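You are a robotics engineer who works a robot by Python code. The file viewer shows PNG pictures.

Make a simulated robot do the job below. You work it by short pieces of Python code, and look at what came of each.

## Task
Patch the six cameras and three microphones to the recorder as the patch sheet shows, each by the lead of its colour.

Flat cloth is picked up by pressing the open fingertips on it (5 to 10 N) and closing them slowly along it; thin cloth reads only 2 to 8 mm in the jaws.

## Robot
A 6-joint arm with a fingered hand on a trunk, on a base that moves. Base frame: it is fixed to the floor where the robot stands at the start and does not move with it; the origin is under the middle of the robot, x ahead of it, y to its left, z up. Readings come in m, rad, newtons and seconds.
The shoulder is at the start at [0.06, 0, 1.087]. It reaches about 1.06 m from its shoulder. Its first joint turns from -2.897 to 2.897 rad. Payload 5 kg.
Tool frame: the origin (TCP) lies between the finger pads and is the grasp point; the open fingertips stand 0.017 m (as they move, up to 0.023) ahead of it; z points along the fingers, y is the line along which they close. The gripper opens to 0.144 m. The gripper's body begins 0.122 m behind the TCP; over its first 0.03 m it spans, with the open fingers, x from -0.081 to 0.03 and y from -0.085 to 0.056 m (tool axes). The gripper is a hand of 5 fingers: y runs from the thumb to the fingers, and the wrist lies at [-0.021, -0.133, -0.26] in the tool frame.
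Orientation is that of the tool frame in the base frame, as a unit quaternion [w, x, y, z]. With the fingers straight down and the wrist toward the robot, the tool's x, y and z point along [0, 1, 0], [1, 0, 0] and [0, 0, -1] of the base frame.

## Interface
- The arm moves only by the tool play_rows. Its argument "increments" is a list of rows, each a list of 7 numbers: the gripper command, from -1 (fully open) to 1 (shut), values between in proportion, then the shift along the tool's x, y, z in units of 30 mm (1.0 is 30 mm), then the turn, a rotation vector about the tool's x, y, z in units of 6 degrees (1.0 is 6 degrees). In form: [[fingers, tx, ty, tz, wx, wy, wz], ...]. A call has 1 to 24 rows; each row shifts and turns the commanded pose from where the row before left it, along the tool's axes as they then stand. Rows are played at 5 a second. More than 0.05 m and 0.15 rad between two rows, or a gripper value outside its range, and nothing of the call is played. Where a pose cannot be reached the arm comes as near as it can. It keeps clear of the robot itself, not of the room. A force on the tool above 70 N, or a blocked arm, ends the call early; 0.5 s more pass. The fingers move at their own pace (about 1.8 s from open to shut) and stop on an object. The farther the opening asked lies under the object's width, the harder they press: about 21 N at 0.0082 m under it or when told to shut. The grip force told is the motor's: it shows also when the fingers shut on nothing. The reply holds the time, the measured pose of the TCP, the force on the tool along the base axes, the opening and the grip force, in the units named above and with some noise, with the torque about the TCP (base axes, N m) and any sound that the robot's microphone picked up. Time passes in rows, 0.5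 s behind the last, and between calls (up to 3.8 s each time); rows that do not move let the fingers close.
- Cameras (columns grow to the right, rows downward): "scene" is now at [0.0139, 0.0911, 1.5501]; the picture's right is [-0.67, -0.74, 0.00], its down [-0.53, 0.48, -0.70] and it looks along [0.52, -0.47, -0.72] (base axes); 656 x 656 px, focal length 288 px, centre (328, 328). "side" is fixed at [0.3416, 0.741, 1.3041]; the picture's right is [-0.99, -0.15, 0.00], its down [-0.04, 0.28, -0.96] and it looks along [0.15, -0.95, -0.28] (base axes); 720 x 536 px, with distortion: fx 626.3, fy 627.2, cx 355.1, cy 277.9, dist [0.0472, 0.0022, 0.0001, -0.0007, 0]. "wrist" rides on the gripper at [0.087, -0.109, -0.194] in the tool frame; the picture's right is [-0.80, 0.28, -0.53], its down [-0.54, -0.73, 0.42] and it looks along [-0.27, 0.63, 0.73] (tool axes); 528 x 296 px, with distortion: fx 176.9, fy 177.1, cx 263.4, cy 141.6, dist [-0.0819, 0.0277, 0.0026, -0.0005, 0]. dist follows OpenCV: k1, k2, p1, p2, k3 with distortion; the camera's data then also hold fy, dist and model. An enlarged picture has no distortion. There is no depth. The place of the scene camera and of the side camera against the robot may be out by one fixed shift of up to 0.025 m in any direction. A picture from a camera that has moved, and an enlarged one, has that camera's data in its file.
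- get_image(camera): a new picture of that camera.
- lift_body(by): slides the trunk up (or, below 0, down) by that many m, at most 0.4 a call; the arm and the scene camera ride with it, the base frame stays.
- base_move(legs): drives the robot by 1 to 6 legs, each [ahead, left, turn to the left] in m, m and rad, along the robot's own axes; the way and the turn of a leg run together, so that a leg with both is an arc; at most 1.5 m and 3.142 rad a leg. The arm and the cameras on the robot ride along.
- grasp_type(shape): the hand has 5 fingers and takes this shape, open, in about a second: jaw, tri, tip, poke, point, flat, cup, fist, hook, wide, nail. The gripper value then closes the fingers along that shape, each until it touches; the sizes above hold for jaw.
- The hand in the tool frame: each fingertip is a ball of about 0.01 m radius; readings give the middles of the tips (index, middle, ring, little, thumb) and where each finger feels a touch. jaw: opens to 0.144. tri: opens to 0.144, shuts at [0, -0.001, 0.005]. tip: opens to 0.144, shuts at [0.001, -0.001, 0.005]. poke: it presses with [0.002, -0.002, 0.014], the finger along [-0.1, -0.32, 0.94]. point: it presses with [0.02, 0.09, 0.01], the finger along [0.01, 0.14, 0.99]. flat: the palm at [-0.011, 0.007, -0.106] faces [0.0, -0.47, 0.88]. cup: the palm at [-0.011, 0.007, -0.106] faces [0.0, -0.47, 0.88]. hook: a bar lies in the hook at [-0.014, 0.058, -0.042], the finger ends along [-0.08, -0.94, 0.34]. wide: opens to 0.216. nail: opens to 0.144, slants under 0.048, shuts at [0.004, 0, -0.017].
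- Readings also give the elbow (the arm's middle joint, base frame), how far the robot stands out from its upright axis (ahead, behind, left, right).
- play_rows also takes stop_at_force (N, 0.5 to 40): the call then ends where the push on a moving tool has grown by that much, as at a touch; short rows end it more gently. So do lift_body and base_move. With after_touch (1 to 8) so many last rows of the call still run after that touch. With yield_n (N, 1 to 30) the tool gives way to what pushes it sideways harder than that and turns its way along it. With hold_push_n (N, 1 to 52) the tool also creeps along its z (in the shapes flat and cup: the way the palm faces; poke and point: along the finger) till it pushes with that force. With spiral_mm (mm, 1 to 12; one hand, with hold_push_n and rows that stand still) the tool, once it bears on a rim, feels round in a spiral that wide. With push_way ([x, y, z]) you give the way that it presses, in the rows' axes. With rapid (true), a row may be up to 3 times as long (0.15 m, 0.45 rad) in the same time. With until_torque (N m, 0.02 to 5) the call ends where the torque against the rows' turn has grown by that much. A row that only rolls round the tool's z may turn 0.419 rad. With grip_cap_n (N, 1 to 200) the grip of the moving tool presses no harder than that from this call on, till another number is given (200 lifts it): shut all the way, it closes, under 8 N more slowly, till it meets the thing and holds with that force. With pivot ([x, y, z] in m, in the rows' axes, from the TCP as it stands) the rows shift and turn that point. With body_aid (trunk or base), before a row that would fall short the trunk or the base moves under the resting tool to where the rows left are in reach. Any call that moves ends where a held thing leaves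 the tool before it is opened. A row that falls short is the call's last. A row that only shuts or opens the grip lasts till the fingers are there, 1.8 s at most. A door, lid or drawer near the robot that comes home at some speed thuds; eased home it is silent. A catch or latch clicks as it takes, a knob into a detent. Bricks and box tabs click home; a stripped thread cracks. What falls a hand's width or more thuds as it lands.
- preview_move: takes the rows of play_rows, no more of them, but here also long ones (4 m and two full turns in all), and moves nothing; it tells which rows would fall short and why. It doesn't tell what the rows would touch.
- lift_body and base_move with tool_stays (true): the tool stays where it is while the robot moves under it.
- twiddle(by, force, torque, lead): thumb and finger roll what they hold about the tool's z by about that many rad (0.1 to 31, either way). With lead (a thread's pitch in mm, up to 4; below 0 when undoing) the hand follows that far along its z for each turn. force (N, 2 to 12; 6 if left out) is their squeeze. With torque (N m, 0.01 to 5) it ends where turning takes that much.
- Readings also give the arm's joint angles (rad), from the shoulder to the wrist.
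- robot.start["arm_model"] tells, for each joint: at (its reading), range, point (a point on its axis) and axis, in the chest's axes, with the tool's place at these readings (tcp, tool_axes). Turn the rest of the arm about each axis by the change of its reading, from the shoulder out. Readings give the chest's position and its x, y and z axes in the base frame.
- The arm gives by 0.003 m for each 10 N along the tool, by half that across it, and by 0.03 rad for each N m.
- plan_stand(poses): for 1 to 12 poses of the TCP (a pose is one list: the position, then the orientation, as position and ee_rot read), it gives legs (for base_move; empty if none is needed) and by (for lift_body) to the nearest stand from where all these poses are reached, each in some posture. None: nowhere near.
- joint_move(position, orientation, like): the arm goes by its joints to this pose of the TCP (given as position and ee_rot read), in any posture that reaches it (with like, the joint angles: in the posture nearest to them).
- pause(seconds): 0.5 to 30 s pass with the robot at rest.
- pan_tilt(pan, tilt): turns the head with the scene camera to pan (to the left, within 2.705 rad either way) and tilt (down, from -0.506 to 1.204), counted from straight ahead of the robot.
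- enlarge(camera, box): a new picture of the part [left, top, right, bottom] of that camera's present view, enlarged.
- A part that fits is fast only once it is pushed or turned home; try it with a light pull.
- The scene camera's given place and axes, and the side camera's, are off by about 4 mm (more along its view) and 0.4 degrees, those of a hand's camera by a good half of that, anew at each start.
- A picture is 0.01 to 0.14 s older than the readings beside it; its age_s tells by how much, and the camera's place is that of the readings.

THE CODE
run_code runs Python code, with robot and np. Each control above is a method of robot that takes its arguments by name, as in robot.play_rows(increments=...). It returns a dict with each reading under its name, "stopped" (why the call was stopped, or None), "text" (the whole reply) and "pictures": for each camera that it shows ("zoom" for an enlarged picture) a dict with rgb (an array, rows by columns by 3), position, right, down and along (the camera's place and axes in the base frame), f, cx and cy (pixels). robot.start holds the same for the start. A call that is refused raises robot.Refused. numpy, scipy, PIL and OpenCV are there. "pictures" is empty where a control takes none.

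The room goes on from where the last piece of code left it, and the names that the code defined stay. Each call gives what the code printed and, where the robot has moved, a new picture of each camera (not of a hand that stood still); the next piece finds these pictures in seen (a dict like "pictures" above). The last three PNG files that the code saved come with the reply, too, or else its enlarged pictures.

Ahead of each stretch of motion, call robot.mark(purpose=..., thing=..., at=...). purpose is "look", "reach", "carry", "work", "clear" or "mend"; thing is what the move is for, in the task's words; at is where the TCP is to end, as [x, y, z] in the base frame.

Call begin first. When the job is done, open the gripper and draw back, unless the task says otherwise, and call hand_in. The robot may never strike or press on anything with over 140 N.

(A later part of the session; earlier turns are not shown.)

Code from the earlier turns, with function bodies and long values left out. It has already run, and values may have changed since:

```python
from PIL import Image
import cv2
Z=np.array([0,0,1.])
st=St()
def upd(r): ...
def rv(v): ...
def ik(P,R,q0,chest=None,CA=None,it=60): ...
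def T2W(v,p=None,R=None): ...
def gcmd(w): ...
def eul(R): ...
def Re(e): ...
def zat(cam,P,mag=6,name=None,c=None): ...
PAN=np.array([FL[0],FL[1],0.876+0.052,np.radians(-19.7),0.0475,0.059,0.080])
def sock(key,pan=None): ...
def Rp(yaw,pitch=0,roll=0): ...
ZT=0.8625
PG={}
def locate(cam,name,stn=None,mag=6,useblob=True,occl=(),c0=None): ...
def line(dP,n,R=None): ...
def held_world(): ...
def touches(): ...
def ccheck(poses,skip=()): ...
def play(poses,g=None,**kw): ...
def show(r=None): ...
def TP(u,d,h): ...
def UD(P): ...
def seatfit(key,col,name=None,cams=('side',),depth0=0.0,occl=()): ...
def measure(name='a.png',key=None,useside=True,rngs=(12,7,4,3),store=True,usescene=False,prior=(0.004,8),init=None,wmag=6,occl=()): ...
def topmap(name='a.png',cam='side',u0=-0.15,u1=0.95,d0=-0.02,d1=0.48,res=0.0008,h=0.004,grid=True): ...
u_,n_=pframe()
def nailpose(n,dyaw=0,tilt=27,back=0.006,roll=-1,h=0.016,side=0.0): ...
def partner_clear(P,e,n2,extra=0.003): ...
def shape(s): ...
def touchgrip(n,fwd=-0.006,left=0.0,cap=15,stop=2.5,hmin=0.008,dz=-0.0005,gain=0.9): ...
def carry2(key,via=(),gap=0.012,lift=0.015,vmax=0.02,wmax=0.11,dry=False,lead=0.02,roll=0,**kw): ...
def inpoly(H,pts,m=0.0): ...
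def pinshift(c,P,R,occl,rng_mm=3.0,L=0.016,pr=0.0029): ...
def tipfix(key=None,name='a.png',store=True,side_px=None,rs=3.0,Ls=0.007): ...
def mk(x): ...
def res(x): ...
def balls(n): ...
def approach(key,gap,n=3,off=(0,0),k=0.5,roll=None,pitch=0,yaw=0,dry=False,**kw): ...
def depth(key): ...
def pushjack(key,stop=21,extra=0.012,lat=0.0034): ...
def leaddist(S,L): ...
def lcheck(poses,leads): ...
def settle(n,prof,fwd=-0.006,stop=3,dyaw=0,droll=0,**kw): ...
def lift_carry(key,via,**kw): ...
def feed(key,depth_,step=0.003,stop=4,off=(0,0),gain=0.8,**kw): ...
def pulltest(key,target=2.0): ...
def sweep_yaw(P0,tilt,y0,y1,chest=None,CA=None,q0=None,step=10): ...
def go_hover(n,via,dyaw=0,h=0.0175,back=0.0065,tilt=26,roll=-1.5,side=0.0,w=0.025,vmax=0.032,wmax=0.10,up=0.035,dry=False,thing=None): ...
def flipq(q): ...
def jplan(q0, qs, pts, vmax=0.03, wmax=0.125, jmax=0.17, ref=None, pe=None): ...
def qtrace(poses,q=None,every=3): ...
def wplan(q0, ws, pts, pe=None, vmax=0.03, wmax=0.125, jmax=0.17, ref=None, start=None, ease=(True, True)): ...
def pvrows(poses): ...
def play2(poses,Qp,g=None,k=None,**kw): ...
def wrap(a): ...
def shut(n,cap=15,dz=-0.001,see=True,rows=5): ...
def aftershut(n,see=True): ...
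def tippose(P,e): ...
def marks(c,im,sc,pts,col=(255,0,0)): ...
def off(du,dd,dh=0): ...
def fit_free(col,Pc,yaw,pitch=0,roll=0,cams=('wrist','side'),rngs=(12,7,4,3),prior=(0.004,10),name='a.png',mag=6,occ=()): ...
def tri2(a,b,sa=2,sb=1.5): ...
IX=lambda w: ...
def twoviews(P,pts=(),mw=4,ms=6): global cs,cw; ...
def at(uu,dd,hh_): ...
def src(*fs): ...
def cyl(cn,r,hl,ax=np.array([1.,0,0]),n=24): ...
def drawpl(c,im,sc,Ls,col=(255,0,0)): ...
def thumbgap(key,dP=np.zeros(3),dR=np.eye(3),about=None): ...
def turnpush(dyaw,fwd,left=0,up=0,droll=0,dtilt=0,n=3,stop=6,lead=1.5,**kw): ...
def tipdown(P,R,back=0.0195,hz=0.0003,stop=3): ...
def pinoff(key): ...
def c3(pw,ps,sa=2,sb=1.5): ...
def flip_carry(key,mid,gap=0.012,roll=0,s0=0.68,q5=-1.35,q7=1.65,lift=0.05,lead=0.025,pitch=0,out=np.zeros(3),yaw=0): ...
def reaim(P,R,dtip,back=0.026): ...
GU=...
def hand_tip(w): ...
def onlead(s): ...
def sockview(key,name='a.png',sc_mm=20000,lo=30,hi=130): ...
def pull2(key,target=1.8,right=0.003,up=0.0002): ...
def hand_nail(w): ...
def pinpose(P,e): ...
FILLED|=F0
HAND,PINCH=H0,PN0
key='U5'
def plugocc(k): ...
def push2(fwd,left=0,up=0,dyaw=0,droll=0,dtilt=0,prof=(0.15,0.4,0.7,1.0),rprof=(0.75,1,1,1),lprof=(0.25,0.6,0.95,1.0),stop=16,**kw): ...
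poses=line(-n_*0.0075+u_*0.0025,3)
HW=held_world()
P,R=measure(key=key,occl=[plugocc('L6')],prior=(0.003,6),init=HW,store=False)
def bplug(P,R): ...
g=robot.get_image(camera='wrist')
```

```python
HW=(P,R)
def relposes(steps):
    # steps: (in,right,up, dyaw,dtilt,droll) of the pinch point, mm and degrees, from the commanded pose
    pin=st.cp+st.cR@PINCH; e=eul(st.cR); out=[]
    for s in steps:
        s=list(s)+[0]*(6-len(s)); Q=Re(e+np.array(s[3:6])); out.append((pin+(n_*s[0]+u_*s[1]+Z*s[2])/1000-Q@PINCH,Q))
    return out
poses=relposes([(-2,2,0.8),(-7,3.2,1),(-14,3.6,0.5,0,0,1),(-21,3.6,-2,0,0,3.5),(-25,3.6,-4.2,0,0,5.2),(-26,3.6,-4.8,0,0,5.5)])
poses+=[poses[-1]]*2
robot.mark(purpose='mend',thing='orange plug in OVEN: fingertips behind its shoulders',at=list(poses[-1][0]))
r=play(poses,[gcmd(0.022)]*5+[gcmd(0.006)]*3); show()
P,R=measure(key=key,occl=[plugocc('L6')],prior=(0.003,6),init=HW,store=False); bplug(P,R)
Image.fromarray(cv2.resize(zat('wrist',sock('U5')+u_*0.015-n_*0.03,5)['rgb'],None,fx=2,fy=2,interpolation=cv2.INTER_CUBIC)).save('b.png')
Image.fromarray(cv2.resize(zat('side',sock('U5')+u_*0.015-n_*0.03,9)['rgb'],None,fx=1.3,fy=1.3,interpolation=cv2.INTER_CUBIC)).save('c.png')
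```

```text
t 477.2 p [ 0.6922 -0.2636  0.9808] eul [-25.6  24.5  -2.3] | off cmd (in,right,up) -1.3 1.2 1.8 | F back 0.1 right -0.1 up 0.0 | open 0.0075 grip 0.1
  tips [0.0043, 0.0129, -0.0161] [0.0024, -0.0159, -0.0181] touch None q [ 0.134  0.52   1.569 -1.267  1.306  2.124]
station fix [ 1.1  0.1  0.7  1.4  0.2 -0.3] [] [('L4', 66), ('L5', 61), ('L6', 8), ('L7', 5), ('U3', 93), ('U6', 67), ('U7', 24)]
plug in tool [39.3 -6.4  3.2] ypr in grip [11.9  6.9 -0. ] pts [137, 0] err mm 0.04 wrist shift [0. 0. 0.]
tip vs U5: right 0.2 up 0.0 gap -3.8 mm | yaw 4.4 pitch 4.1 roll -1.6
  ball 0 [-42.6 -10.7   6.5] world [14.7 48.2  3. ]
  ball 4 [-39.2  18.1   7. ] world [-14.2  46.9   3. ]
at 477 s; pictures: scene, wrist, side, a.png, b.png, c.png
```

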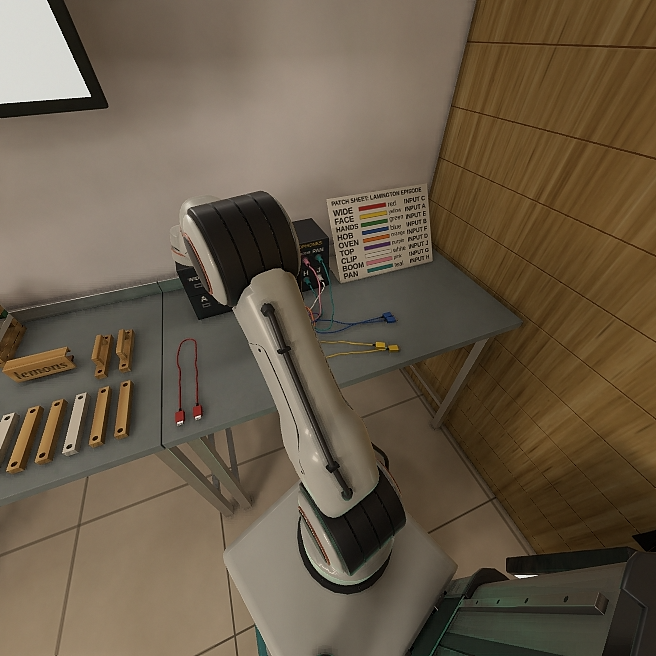

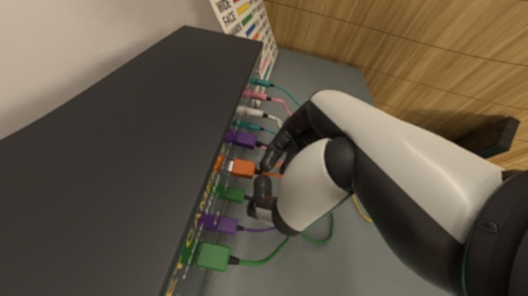

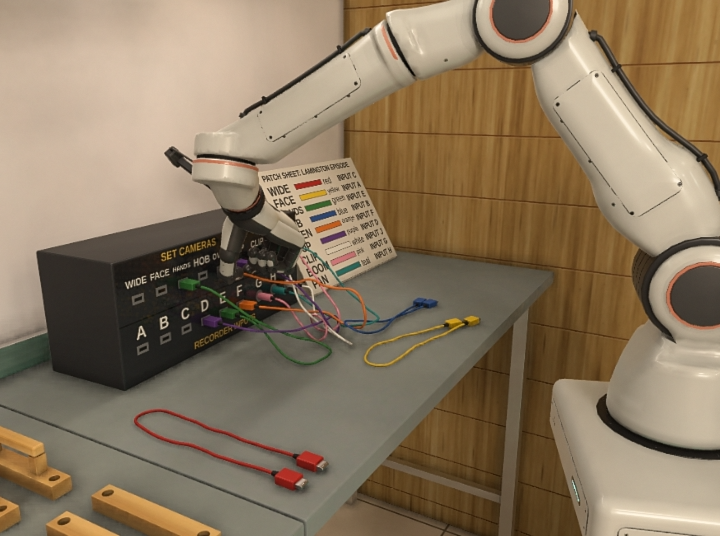

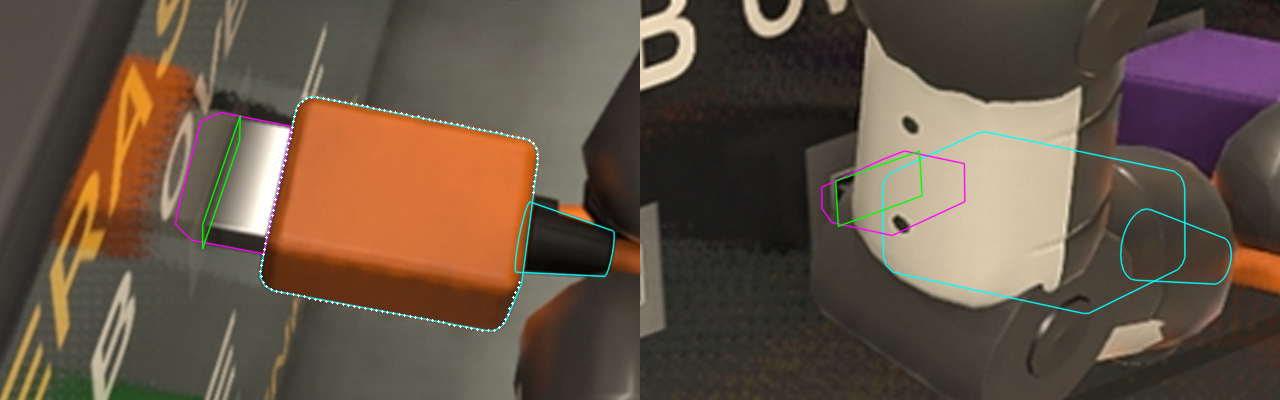

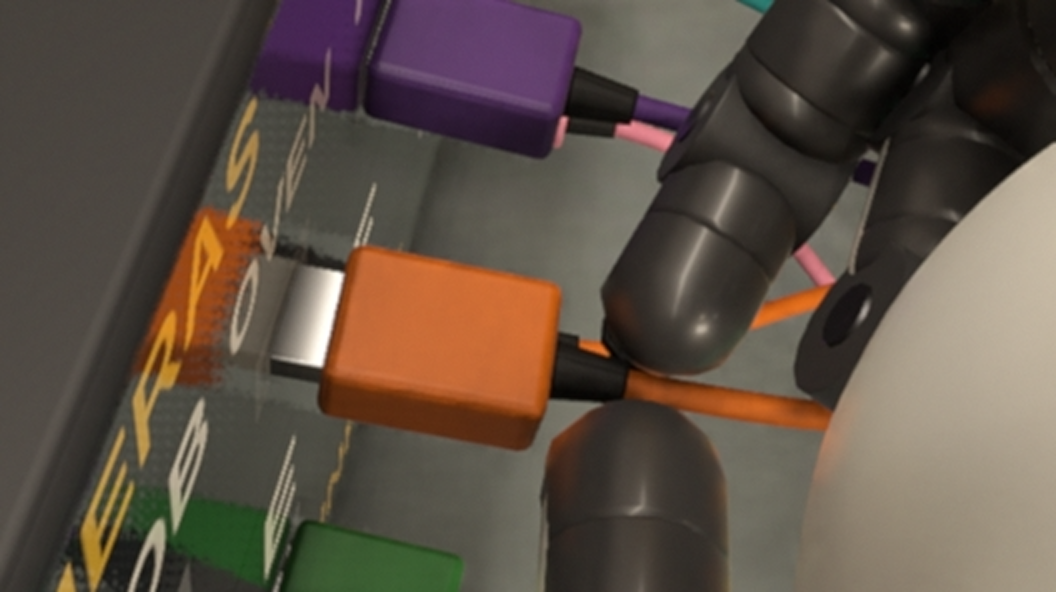

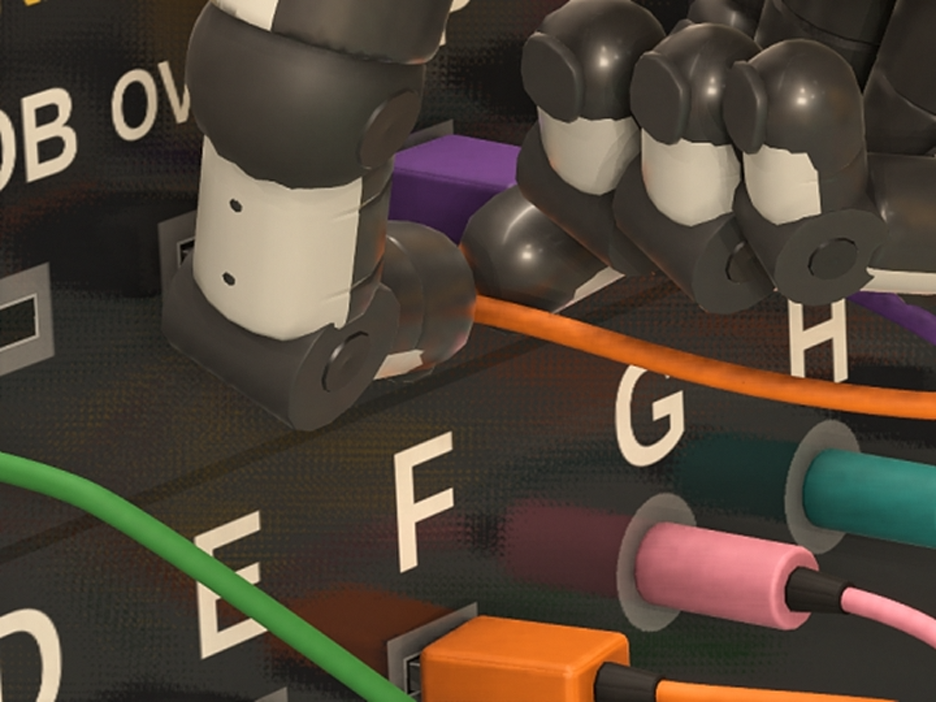

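```python
HW=(P,R)
poses=relposes([(0.5,1.5,-3.5),(2.0,2.2,-5.3),(4.5,2.2,-5.3),(6.0,1.0,-4.0),(7.5,-0.4,-2.6)])
robot.mark(purpose='work',thing='orange plug into OVEN',at=list(st.p+n_*0.01))
r=play(poses,stop_at_force=10); show()
P,R=measure(key=key,occl=[plugocc('L6')],prior=(0.003,6),init=HW,store=False); bplug(P,R)
Image.fromarray(cv2.resize(zat('wrist',sock('U5')+u_*0.015-n_*0.03,5)['rgb'],None,fx=2,fy=2,interpolation=cv2.INTER_CUBIC)).save('b.png')
Image.fromarray(cv2.resize(zat('side',sock('U5')+u_*0.015-n_*0.03,9)['rgb'],None,fx=1.3,fy=1.3,interpolation=cv2.INTER_CUBIC)).save('c.png')
```

```text
t 478.8 p [ 0.6987 -0.2656  0.9767] eul [-25.6  24.5  -2.4] | off cmd (in,right,up) -2.0 1.4 0.3 | F back 8.2 right -1.2 up -1.5 | open 0.0057 grip 0.0
  tips [0.0048, 0.0136, -0.0151] [0.0, -0.0148, -0.0174] touch [None, None, None, None, [0.0081, -0.0096, -0.0062]] q [ 0.138  0.545  1.545 -1.267  1.307  2.119]
station fix [ 0.7  0.9  1.   1.3 -0.2 -0.5] [] [('L4', 69), ('L5', 52), ('L6', 17), ('L7', 0), ('U3', 95), ('U6', 67), ('U7', 25)]
plug in tool [34.8 -5.6 -3.2] ypr in grip [ 9.2 11.   0.1] pts [73, 7] err mm 0.02 wrist shift [ 0. -0.  0.]
tip vs U5: right 0.1 up 0.5 gap -3.8 mm | yaw 1.8 pitch 8.2 roll -1.7
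  ball 0 [-34.7 -13.9   3.7] world [15.3 40.6 -1.8]
  ball 4 [-35.4  15.    3.7] world [-13.6  42.1  -2.8]
at 479 s; pictures: scene, wrist, side, a.png, b.png, c.png
```

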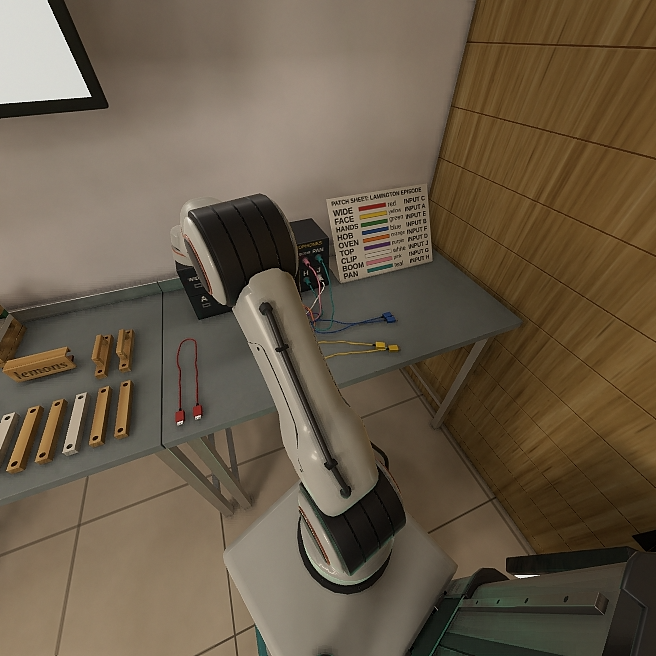

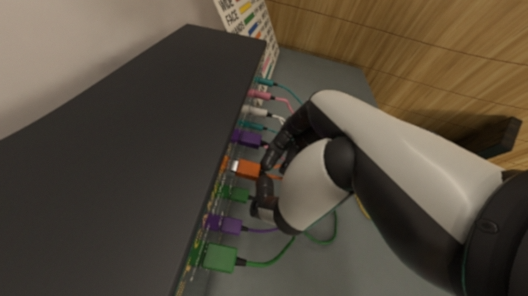

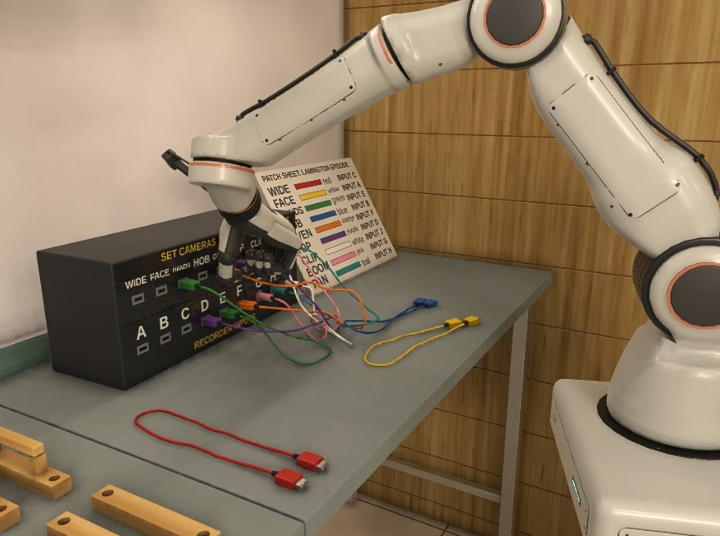

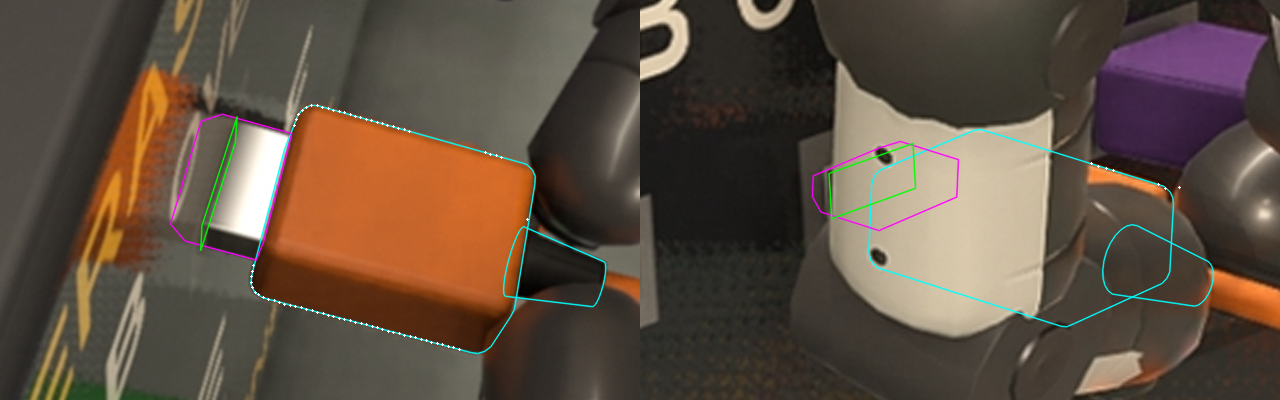

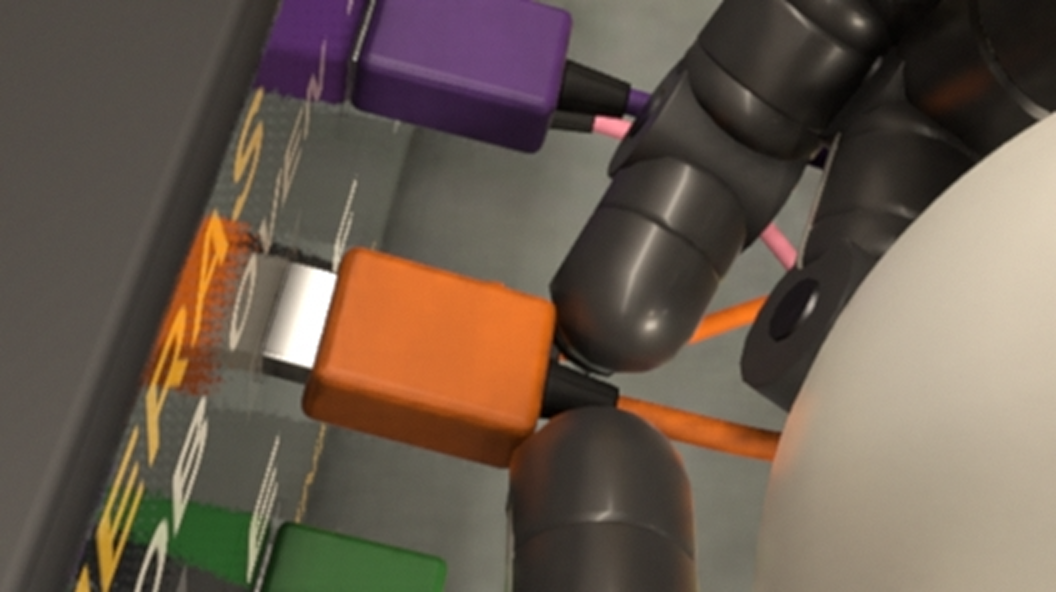

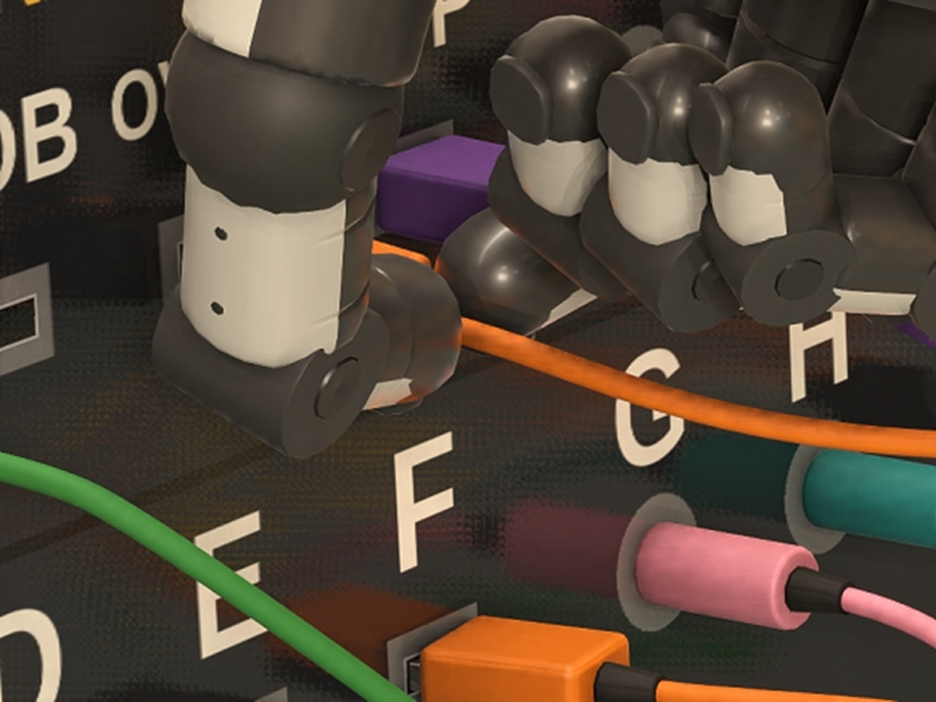

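```python
HW=(P,R)
poses=relposes([(0.3,-0.2,1.6),(0.7,-0.5,3.4),(1.2,-0.7,4.8)])
r=play(poses,stop_at_force=8); show()
P,R=measure(key=key,occl=[plugocc('L6')],prior=(0.003,8),init=(sock(key)-n_*0.006,Rp(np.degrees(PAN[3])+1,2,-1.5)),store=False); bplug(P,R)
Image.fromarray(cv2.resize(zat('wrist',sock('U5')+u_*0.015-n_*0.03,5)['rgb'],None,fx=2,fy=2,interpolation=cv2.INTER_CUBIC)).save('b.png')
```

```text
t 479.9 p [ 0.698  -0.2625  0.9803] eul [-25.6  24.6  -2.4] | off cmd (in,right,up) -4.9 -0.6 -0.9 | F back 12.8 right -3.1 up -2.2 | open 0.0069 grip 0.1
  tips [0.0048, 0.0136, -0.0151] [0.0023, -0.015, -0.0176] touch [None, None, None, None, [0.0095, -0.0077, -0.0065]] q [ 0.133  0.539  1.541 -1.265  1.316  2.11 ]
station fix [ 0.1  0.6  1.7  1.5  1.  -2.2] [] [('L4', 68), ('L5', 51), ('L6', 12), ('L7', 0), ('U3', 95), ('U6', 66), ('U7', 25)]
plug in tool [37.4 -3.9  0.5] ypr in grip [4.7 2.1 0.5] pts [115, 4] err mm 0.03 wrist shift [0.1 0.  0.1]
tip vs U5: right 0.6 up 0.4 gap -5.8 mm | yaw -2.9 pitch -0.5 roll -1.5
  ball 0 [-37.4 -14.5   0.7] world [12.6 42.3  1.8]
  ball 4 [-38.4  14.3   1.6] world [-16.2  41.8   2. ]
at 480 s; pictures: scene, wrist, side, a.png, b.png
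```

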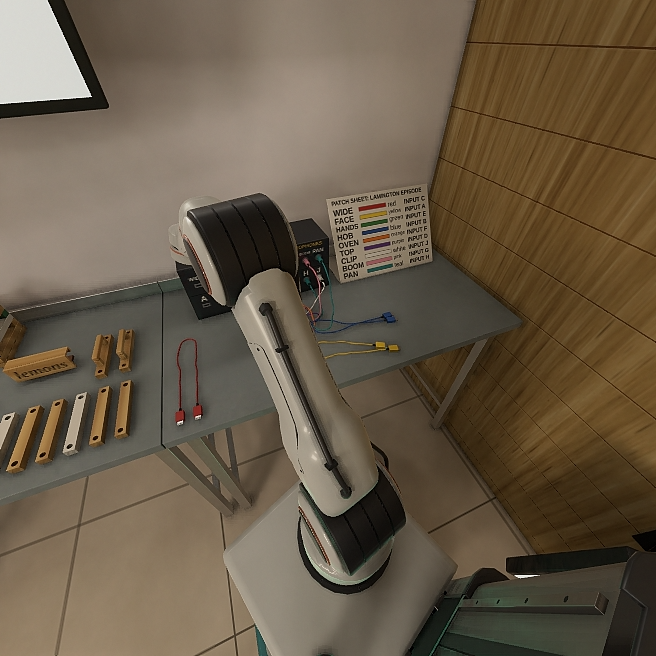

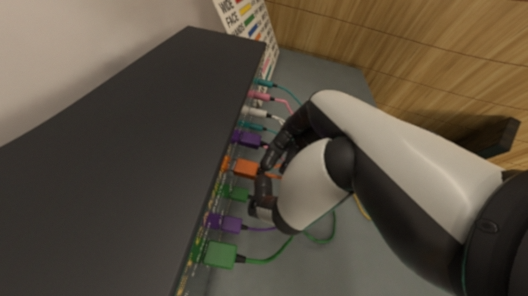

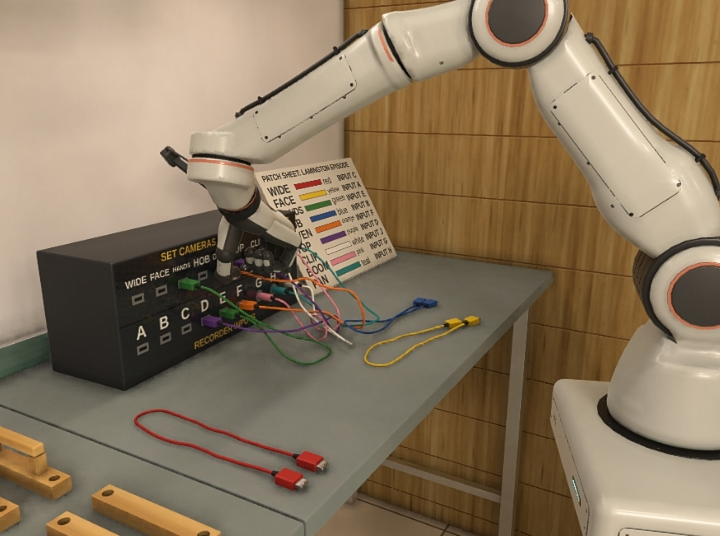

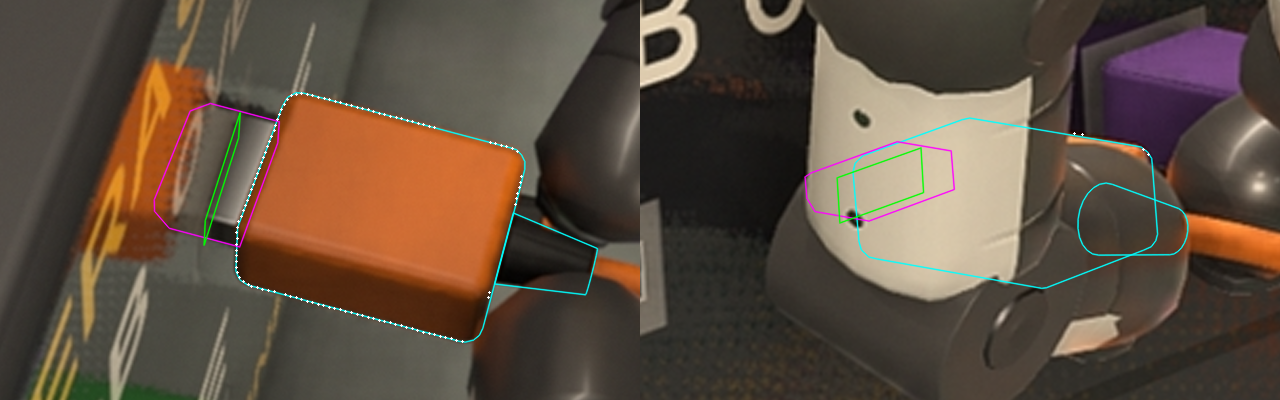

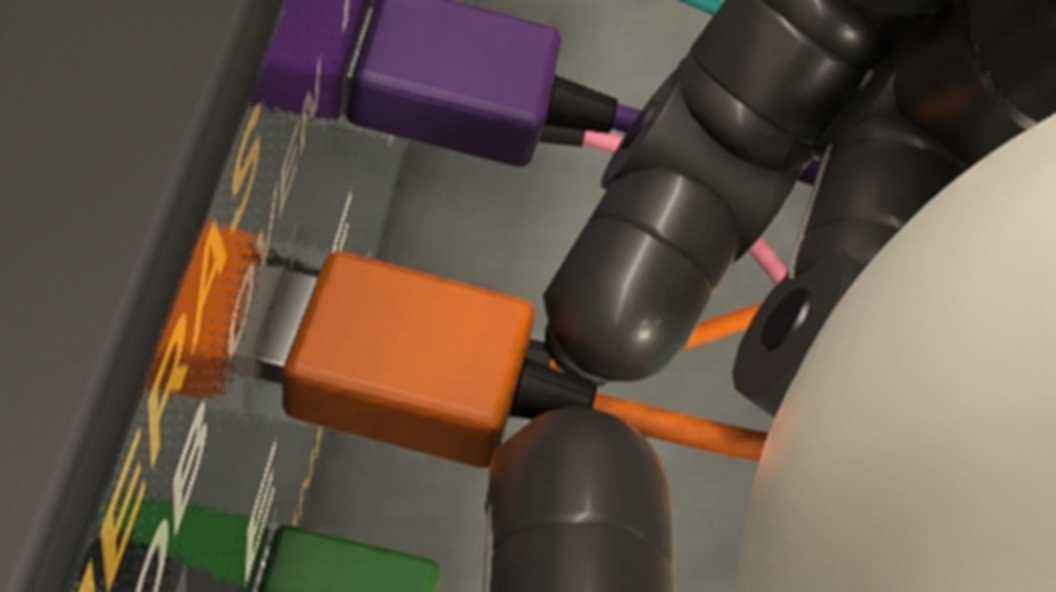

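```python
poses=relposes([(0.8,1.3,0.1),(2.5,1.8,0.3),(4.6,1.8,0.4),(6.5,1.8,0.5)])
r=play(poses,stop_at_force=12); show()
P,R=measure(key=key,occl=[plugocc('L6')],prior=(0.003,8),init=(sock(key)-n_*0.001,Rp(np.degrees(PAN[3]),0,-0.5)),store=False); bplug(P,R)
Image.fromarray(cv2.resize(zat('wrist',sock('U5')+u_*0.015-n_*0.03,5)['rgb'],None,fx=2,fy=2,interpolation=cv2.INTER_CUBIC)).save('b.png')
```

```text
HEARD snap
t 481.2 p [ 0.7019 -0.2667  0.9823] eul [-25.6  24.6  -2.4] | off cmd (in,right,up) -6.3 0.3 0.6 | F back 16.2 right -2.6 up -2.2 | open 0.0068 grip 0.0
  tips [0.0048, 0.0136, -0.0151] [0.0028, -0.0141, -0.0182] touch [None, None, None, None, [0.0102, -0.0069, -0.0084]] q [ 0.138  0.55   1.522 -1.265  1.318  2.1  ]
station fix [-0.2  1.   0.9  1.1  0.6 -1.2] [] [('L4', 65), ('L5', 36), ('L6', 15), ('L7', 0), ('U3', 95), ('U6', 65), ('U7', 25)]
plug in tool [35.5 -6.2  2. ] ypr in grip [8.3 3.2 2.9] pts [75, 0] err mm 0.01 wrist shift [-0.  0. -0.]
tip vs U5: right 0.3 up 0.4 gap -10.1 mm | yaw 0.7 pitch 0.5 roll 1.1
  ball 0 [-37.5 -14.3   4.1] world [15.3 37.2  3.8]
  ball 4 [-36.5  13.6   4.5] world [-12.6  36.6   4.8]
at 481 s; pictures: scene, wrist, side, a.png, b.png
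```

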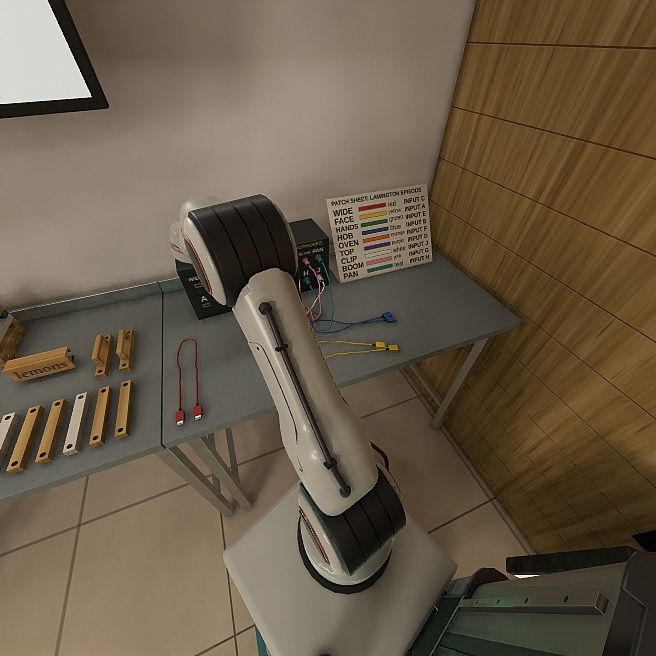

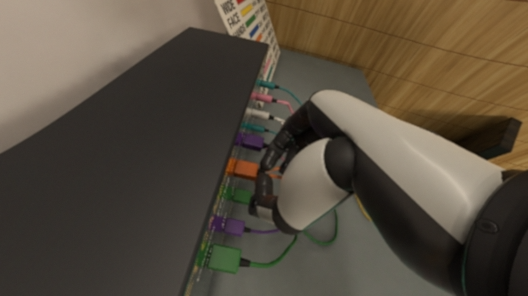

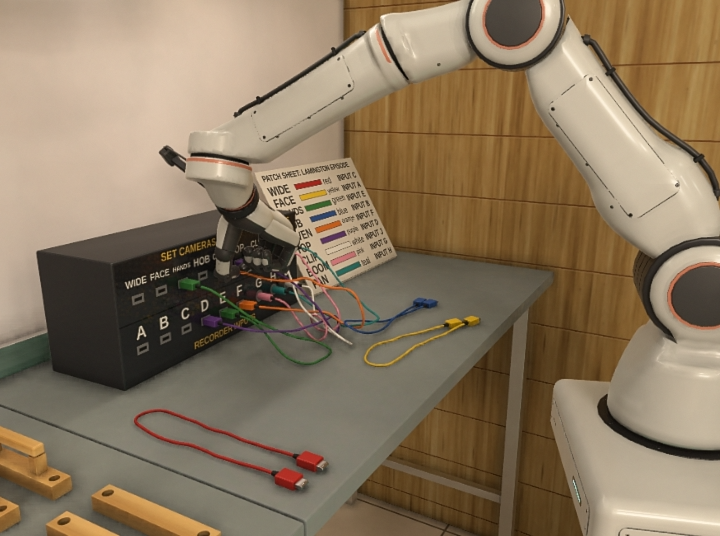

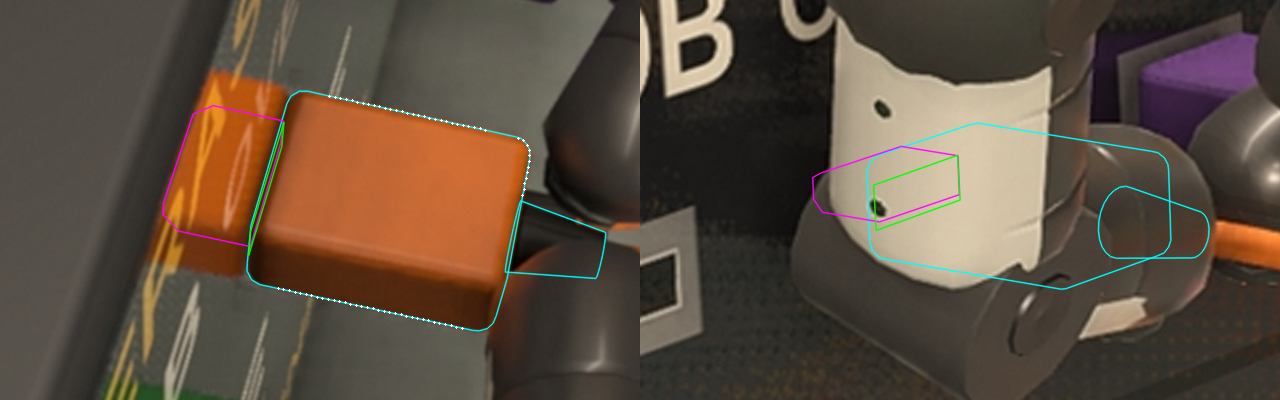

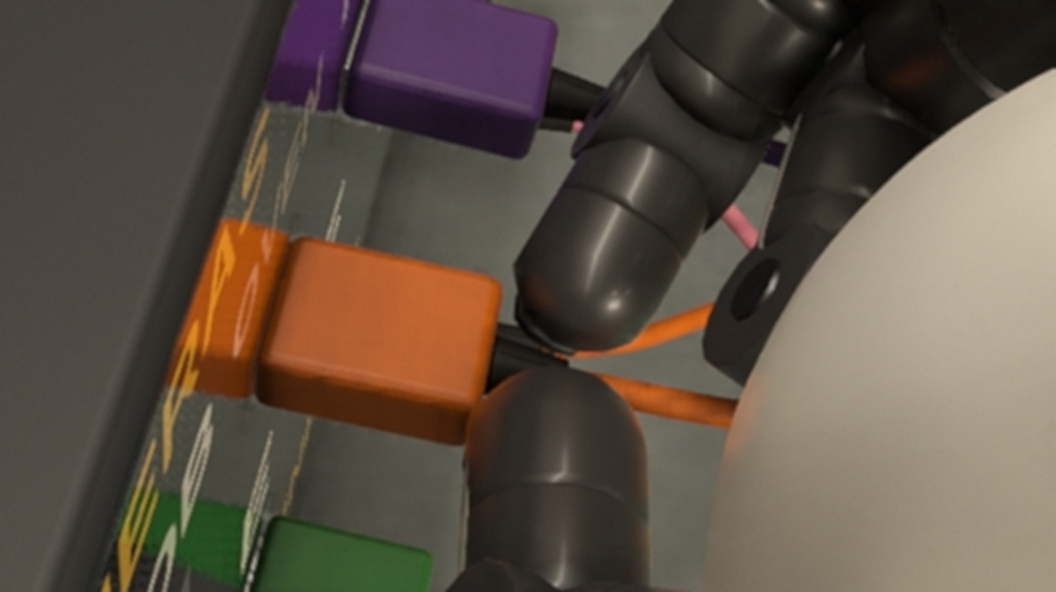

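```python
FILLED.add('U5')
print({k:(UD(v[0]).round(3),round(v[1],1)) for k,v in PG.items() if k[:3] in('red','blu','yel')})
for nn in ('red1','red2'):
    o=locate('side',nn); o2=locate('scene',nn)
    print(nn,UD(o['Pc']).round(4),round(o['yaw'],1),round(o['e'],2),len(o['E']),'| scene',None if o2 is None else (UD(o2['Pc']).round(4),round(o2['yaw'],1),round(o2['e'],2)))
topmap('a.png',u0=-0.2,u1=0.7,d0=-0.02,d1=0.46,res=0.0007)
print(GU)
```

```text
{'red1': (array([-0.08 ,  0.347,  0.006]), np.float64(156.3)), 'red2': (array([-0.038,  0.35 ,  0.006]), np.float64(156.5)), 'yellow1': (array([0.499, 0.195, 0.006]), np.float64(-115.5)), 'yellow2': (array([0.49 , 0.236, 0.006]), np.float64(-117.7)), 'blue1': (array([0.849, 0.232, 0.009]), np.float64(-100.5)), 'blue2': (array([0.854, 0.272, 0.009]), np.float64(-94.7))}
red1 [-0.0798  0.3473  0.006 ] 157.2 0.5 117 | scene (array([-0.0798,  0.3475,  0.006 ]), np.float64(158.3), np.float64(0.08))
red2 [-0.0379  0.3495  0.006 ] 157.4 0.35 112 | scene (array([-0.0378,  0.3497,  0.006 ]), np.float64(158.2), np.float64(0.11))
[array([ 0.6944, -0.1769,  0.9721]), array([ 0.6791, -0.1861,  0.9589]), array([ 0.6637, -0.1955,  0.9451]), array([ 0.6524, -0.2083,  0.9324]), array([ 0.6394, -0.2262,  0.9178]), array([ 0.619 , -0.2431,  0.9012]), array([ 0.5971, -0.2541,  0.8883]), array([ 0.5635, -0.2687,  0.8715]), array([ 0.535 , -0.2544,  0.8627])]
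at 481 s; pictures: a.png
```

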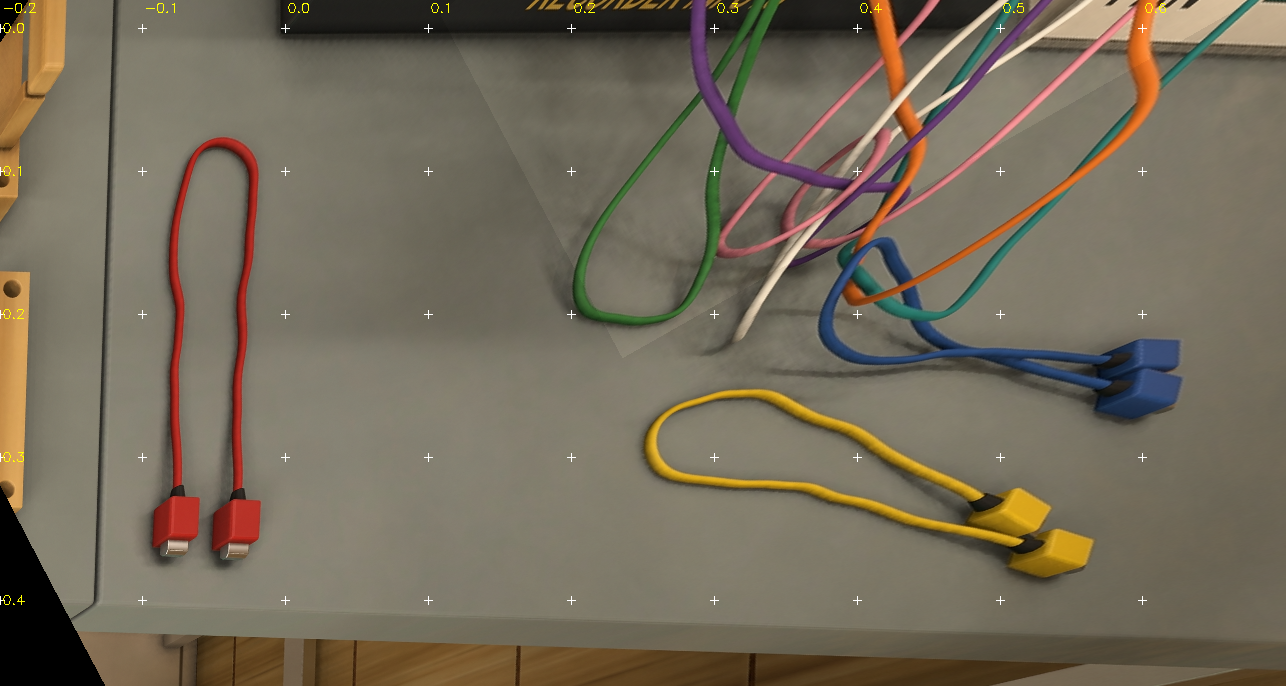

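```python
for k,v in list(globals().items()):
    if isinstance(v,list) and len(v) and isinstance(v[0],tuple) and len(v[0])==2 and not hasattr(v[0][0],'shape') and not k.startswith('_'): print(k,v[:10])
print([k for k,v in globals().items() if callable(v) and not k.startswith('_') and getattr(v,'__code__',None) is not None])
PG['red1'][1]=158; PG['red2'][1]=158
for dy in (-12,-2,8):
    P,e=nailpose('red2',dy,h=0.0125,back=0.0085,tilt=26,roll=-1.5)
    q,err=ik(P,Re(e),np.array([0.85,0.79,0,1.46,-2.23,-1.97,1.6])); print(dy,q.round(2),err,partner_clear(P,e,'red1'))
print(robot.start['arm_model'])
```

```text
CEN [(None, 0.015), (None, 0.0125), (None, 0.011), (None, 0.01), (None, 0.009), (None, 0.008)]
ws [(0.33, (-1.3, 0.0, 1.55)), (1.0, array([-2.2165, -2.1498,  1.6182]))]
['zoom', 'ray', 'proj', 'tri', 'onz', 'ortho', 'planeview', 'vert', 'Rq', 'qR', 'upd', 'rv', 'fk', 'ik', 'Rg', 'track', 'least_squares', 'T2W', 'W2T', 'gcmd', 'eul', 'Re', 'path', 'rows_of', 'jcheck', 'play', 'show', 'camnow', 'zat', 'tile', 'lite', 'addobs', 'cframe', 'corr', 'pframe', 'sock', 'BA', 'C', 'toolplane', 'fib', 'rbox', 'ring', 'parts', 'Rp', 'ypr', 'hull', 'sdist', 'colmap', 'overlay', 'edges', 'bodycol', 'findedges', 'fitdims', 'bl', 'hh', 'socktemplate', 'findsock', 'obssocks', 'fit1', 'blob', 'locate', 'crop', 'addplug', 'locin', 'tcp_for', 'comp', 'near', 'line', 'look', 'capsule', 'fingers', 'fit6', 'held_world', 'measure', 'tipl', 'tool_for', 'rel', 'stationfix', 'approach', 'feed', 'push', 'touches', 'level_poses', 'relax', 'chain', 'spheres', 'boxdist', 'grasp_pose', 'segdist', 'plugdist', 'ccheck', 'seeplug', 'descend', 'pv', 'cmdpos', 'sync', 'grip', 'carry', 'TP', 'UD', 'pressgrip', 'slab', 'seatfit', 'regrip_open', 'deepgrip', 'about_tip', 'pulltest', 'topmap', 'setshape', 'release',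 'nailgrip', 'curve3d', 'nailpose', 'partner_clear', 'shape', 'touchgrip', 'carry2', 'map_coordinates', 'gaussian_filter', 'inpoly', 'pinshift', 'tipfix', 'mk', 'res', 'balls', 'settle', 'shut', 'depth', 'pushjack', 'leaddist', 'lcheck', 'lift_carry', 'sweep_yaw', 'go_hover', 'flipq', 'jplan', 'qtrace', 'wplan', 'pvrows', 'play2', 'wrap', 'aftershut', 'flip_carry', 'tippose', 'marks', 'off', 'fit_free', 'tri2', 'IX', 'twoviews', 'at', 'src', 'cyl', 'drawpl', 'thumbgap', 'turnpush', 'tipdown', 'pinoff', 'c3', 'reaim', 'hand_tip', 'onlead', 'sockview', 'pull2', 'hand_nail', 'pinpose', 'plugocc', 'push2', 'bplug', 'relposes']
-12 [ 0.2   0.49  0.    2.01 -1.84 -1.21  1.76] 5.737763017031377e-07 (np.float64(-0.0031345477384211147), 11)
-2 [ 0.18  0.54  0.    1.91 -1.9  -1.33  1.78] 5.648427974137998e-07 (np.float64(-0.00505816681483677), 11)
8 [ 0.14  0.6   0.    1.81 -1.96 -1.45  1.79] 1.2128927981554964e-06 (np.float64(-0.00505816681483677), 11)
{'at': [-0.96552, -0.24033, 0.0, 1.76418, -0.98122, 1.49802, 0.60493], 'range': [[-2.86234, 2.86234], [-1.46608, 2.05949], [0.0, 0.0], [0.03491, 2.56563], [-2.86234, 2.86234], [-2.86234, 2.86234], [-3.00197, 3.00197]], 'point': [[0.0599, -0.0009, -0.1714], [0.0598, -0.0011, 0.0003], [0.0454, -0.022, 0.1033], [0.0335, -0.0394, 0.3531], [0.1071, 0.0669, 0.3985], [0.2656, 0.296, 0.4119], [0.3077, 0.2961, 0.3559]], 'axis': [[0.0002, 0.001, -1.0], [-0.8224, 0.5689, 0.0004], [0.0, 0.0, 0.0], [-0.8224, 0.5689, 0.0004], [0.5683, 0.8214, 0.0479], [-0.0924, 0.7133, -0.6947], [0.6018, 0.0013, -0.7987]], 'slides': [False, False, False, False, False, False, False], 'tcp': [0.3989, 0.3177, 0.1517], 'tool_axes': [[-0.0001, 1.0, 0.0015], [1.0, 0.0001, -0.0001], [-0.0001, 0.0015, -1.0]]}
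at 481 s; pictures: none, as the robot has not moved
```

```python
def tipsat(w):
    # index and thumb ball in the tool frame for the nail shape at opening w
    W=[0.0068,0.0266,0.0597,0.1045]
    ix=np.array([[0.0046,0.0133,-0.0156],[0.0033,0.024,-0.0156],[-0.0002,0.0403,-0.0062],[-0.0001,0.0626,0.0063]])
    th=np.array([[0.0026,-0.0152,-0.018],[0.003,-0.0243,-0.0175],[-0.0002,-0.0405,-0.0067],[-0.0006,-0.0644,0.0037]])
    return np.array([np.interp(w,W,ix[:,i]) for i in range(3)]),np.array([np.interp(w,W,th[:,i]) for i in range(3)])
def ixpose(n,w,fwd,left,h,e,which=0):
    Pc,y=PG[n]; X=Pc+Rp(y)@[fwd,left,0]; X[2]=ZT+h; return X-Re(e)@tipsat(w)[which]
n='red2'; e=[156,26,0.0]; P1=ixpose(n,0.095,-0.004,-0.020,0.045,e); P2=ixpose(n,0.095,-0.004,-0.020,0.026,e)
qg,err=ik(P1,Re(e),np.array([0.18,0.54,0,1.91,-1.9,-1.33,1.78])); print(qg,err,UD(P1+Re(e)@PINCH))
pre=relposes([(-4,0,0),(-8,0,0.5),(-10.5,0,6),(-16,-1,18)]); q0,_=ik(pre[-1][0],pre[-1][1],st.q)
poses,Qp=wplan(q0,[(0.42,(-1.3,0.0,1.7)),(1.0,qg[4:7])],[(0.16,TP(0.205,0.10,0.18)),(0.45,TP(0.12,0.20,0.165)),(0.8,TP(0.02,0.31,0.11)),(1.0,P1+Re(e)@PINCH)],pe=(P1,Re(e)),start=pre[-1],ease=(False,False),wmax=0.135,jmax=0.18)
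poses=pre+poses+[(P1+(P2-P1)*s,Re(e)) for s in (0.55,0.88,1.0)]; Qp=np.r_[[q0]*4,Qp,[qg]*3]
ccheck(poses[3:]); Qs=qtrace(poses,every=2); print(len(poses)); print(pvrows(poses[:24]))
```

```text
[ 0.2391  0.4291  0.      1.92   -1.9539 -1.4564  1.8912] 3.667621690134304e-05 [0.0009 0.3435 0.0649]
rows 28, box 34 mm (row 0, ball 3), plugs 15 mm (row 0, ball 0), table 36, joint step 0.16, ik err 0.0001, q [ 0.24  0.46  0.    1.92 -1.96 -1.42  1.85]
0 [0.234 0.031 0.122] [-25.  25.  -2.] [ 0.14  0.56  1.51 -1.27  1.32  2.1 ]
2 [0.234 0.038 0.128] [-25.  25.  -2.] [ 0.14  0.53  1.54 -1.27  1.32  2.09]
4 [0.229 0.054 0.147] [-17.  23.  -4.] [ 0.14  0.43  1.65 -1.27  1.22  2.03]
6 [0.218 0.076 0.159] [-1. 21. -6.] [ 0.15  0.28  1.83 -1.27  1.    1.94]
8 [0.203 0.1   0.163] [15. 19. -7.] [ 0.18  0.15  1.99 -1.27  0.76  1.86]
10 [0.184 0.125 0.161] [30. 18. -9.] [ 0.21  0.04  2.13 -1.28  0.52  1.78]
12 [0.155 0.157 0.157] [ 46.  17. -11.] [ 0.25 -0.06  2.27 -1.29  0.24  1.72]
14 [0.121 0.193 0.149] [ 62.  18. -13.] [ 0.3  -0.13  2.38 -1.31 -0.06  1.7 ]
16 [0.085 0.23  0.138] [ 77.  19. -13.] [ 0.35 -0.15  2.45 -1.36 -0.36  1.7 ]
18 [0.052 0.265 0.122] [ 93.  19. -13.] [ 0.38 -0.11  2.45 -1.44 -0.63  1.71]
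20 [0.027 0.293 0.105] [108.  20. -11.] [ 0.4  -0.02  2.39 -1.55 -0.85  1.73]
22 [0.013 0.315 0.089] [122.  21.  -9.] [ 0.39  0.11  2.28 -1.66 -1.05  1.76]
24 [0.004 0.331 0.073] [136.  23.  -6.] [ 0.35  0.24  2.14 -1.78 -1.23  1.81]
26 [0.    0.343 0.057] [150.  25.  -2.] [ 0.28  0.37  1.99 -1.9  -1.38  1.86]
28 [0.    0.348 0.038] [156.  26.  -0.] [ 0.24  0.45  1.92 -1.96 -1.44  1.87]
30 [0.    0.348 0.029] [156.  26.  -0.] [ 0.24  0.46  1.92 -1.96 -1.42  1.85]
30 [0.    0.348 0.029] [156.  26.  -0.] [ 0.24  0.46  1.92 -1.96 -1.42  1.85]
31
every row is in reach
at 481 s; pictures: scene, wrist, side
```

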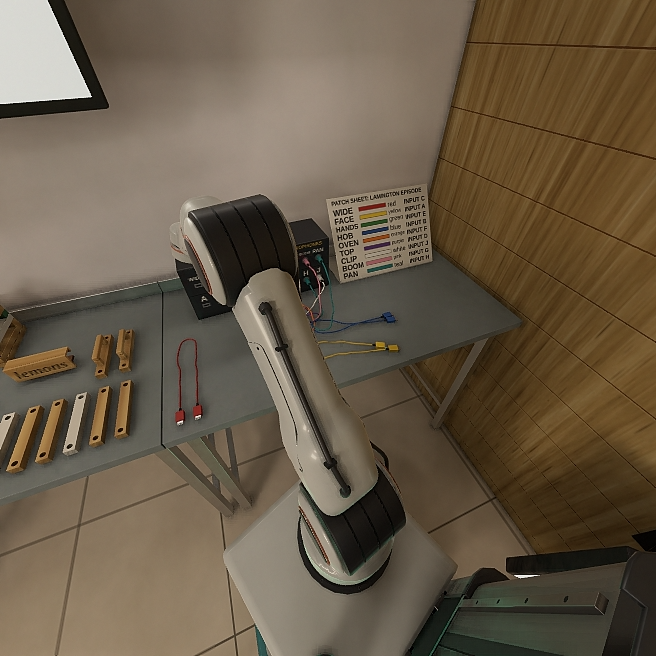

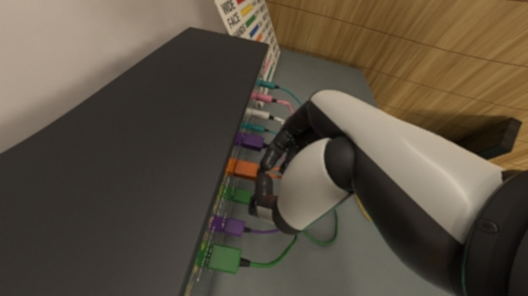

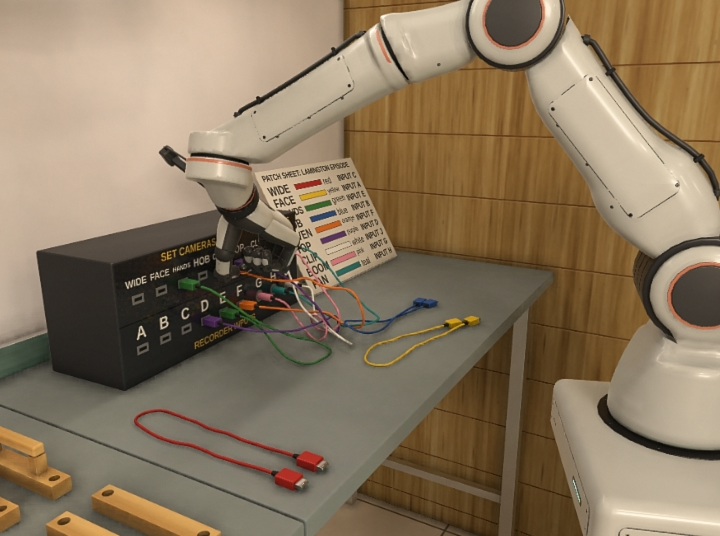

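```python
robot.mark(purpose='clear',thing='plug in OVEN',at=list(poses[6][0]))
r=play(poses[:7],[st.g,gcmd(0.02)]+[gcmd(0.024)]*5); show()
print(pvrows(poses[7:]))
ims=[seatfit('U5','orange'),seatfit('U6','purple'),seatfit('U3','green')]
Image.fromarray(np.concatenate(ims,1)).save('a.png')
```

```text
t 483.1 p [ 0.6669 -0.2349  1.0189] eul [-1.  21.7 -5.8] | off cmd (in,right,up) -0.8 -1.7 0.4 | F back -0.8 right 0.2 up -0.8 | open 0.0249 grip 0.0
  tips [0.0025, 0.0223, -0.0147] [0.0033, -0.0238, -0.018] touch None q [ 0.15   0.269  1.841 -1.272  0.993  1.953]
every row is in reach
U5 orange gap to panel 0.3 mm, right 0.0 up 0.4, yaw 0.2 pitch -0.3 roll 0.3 [89]
U6 purple gap to panel 1.1 mm, right 0.0 up 0.1, yaw -5.8 pitch 1.8 roll 1.1 [38]
U3 green gap to panel 0.8 mm, right 0.0 up 0.1, yaw -0.1 pitch 1.9 roll -0.0 [97]
at 483 s; pictures: scene, wrist, side, a.png
```

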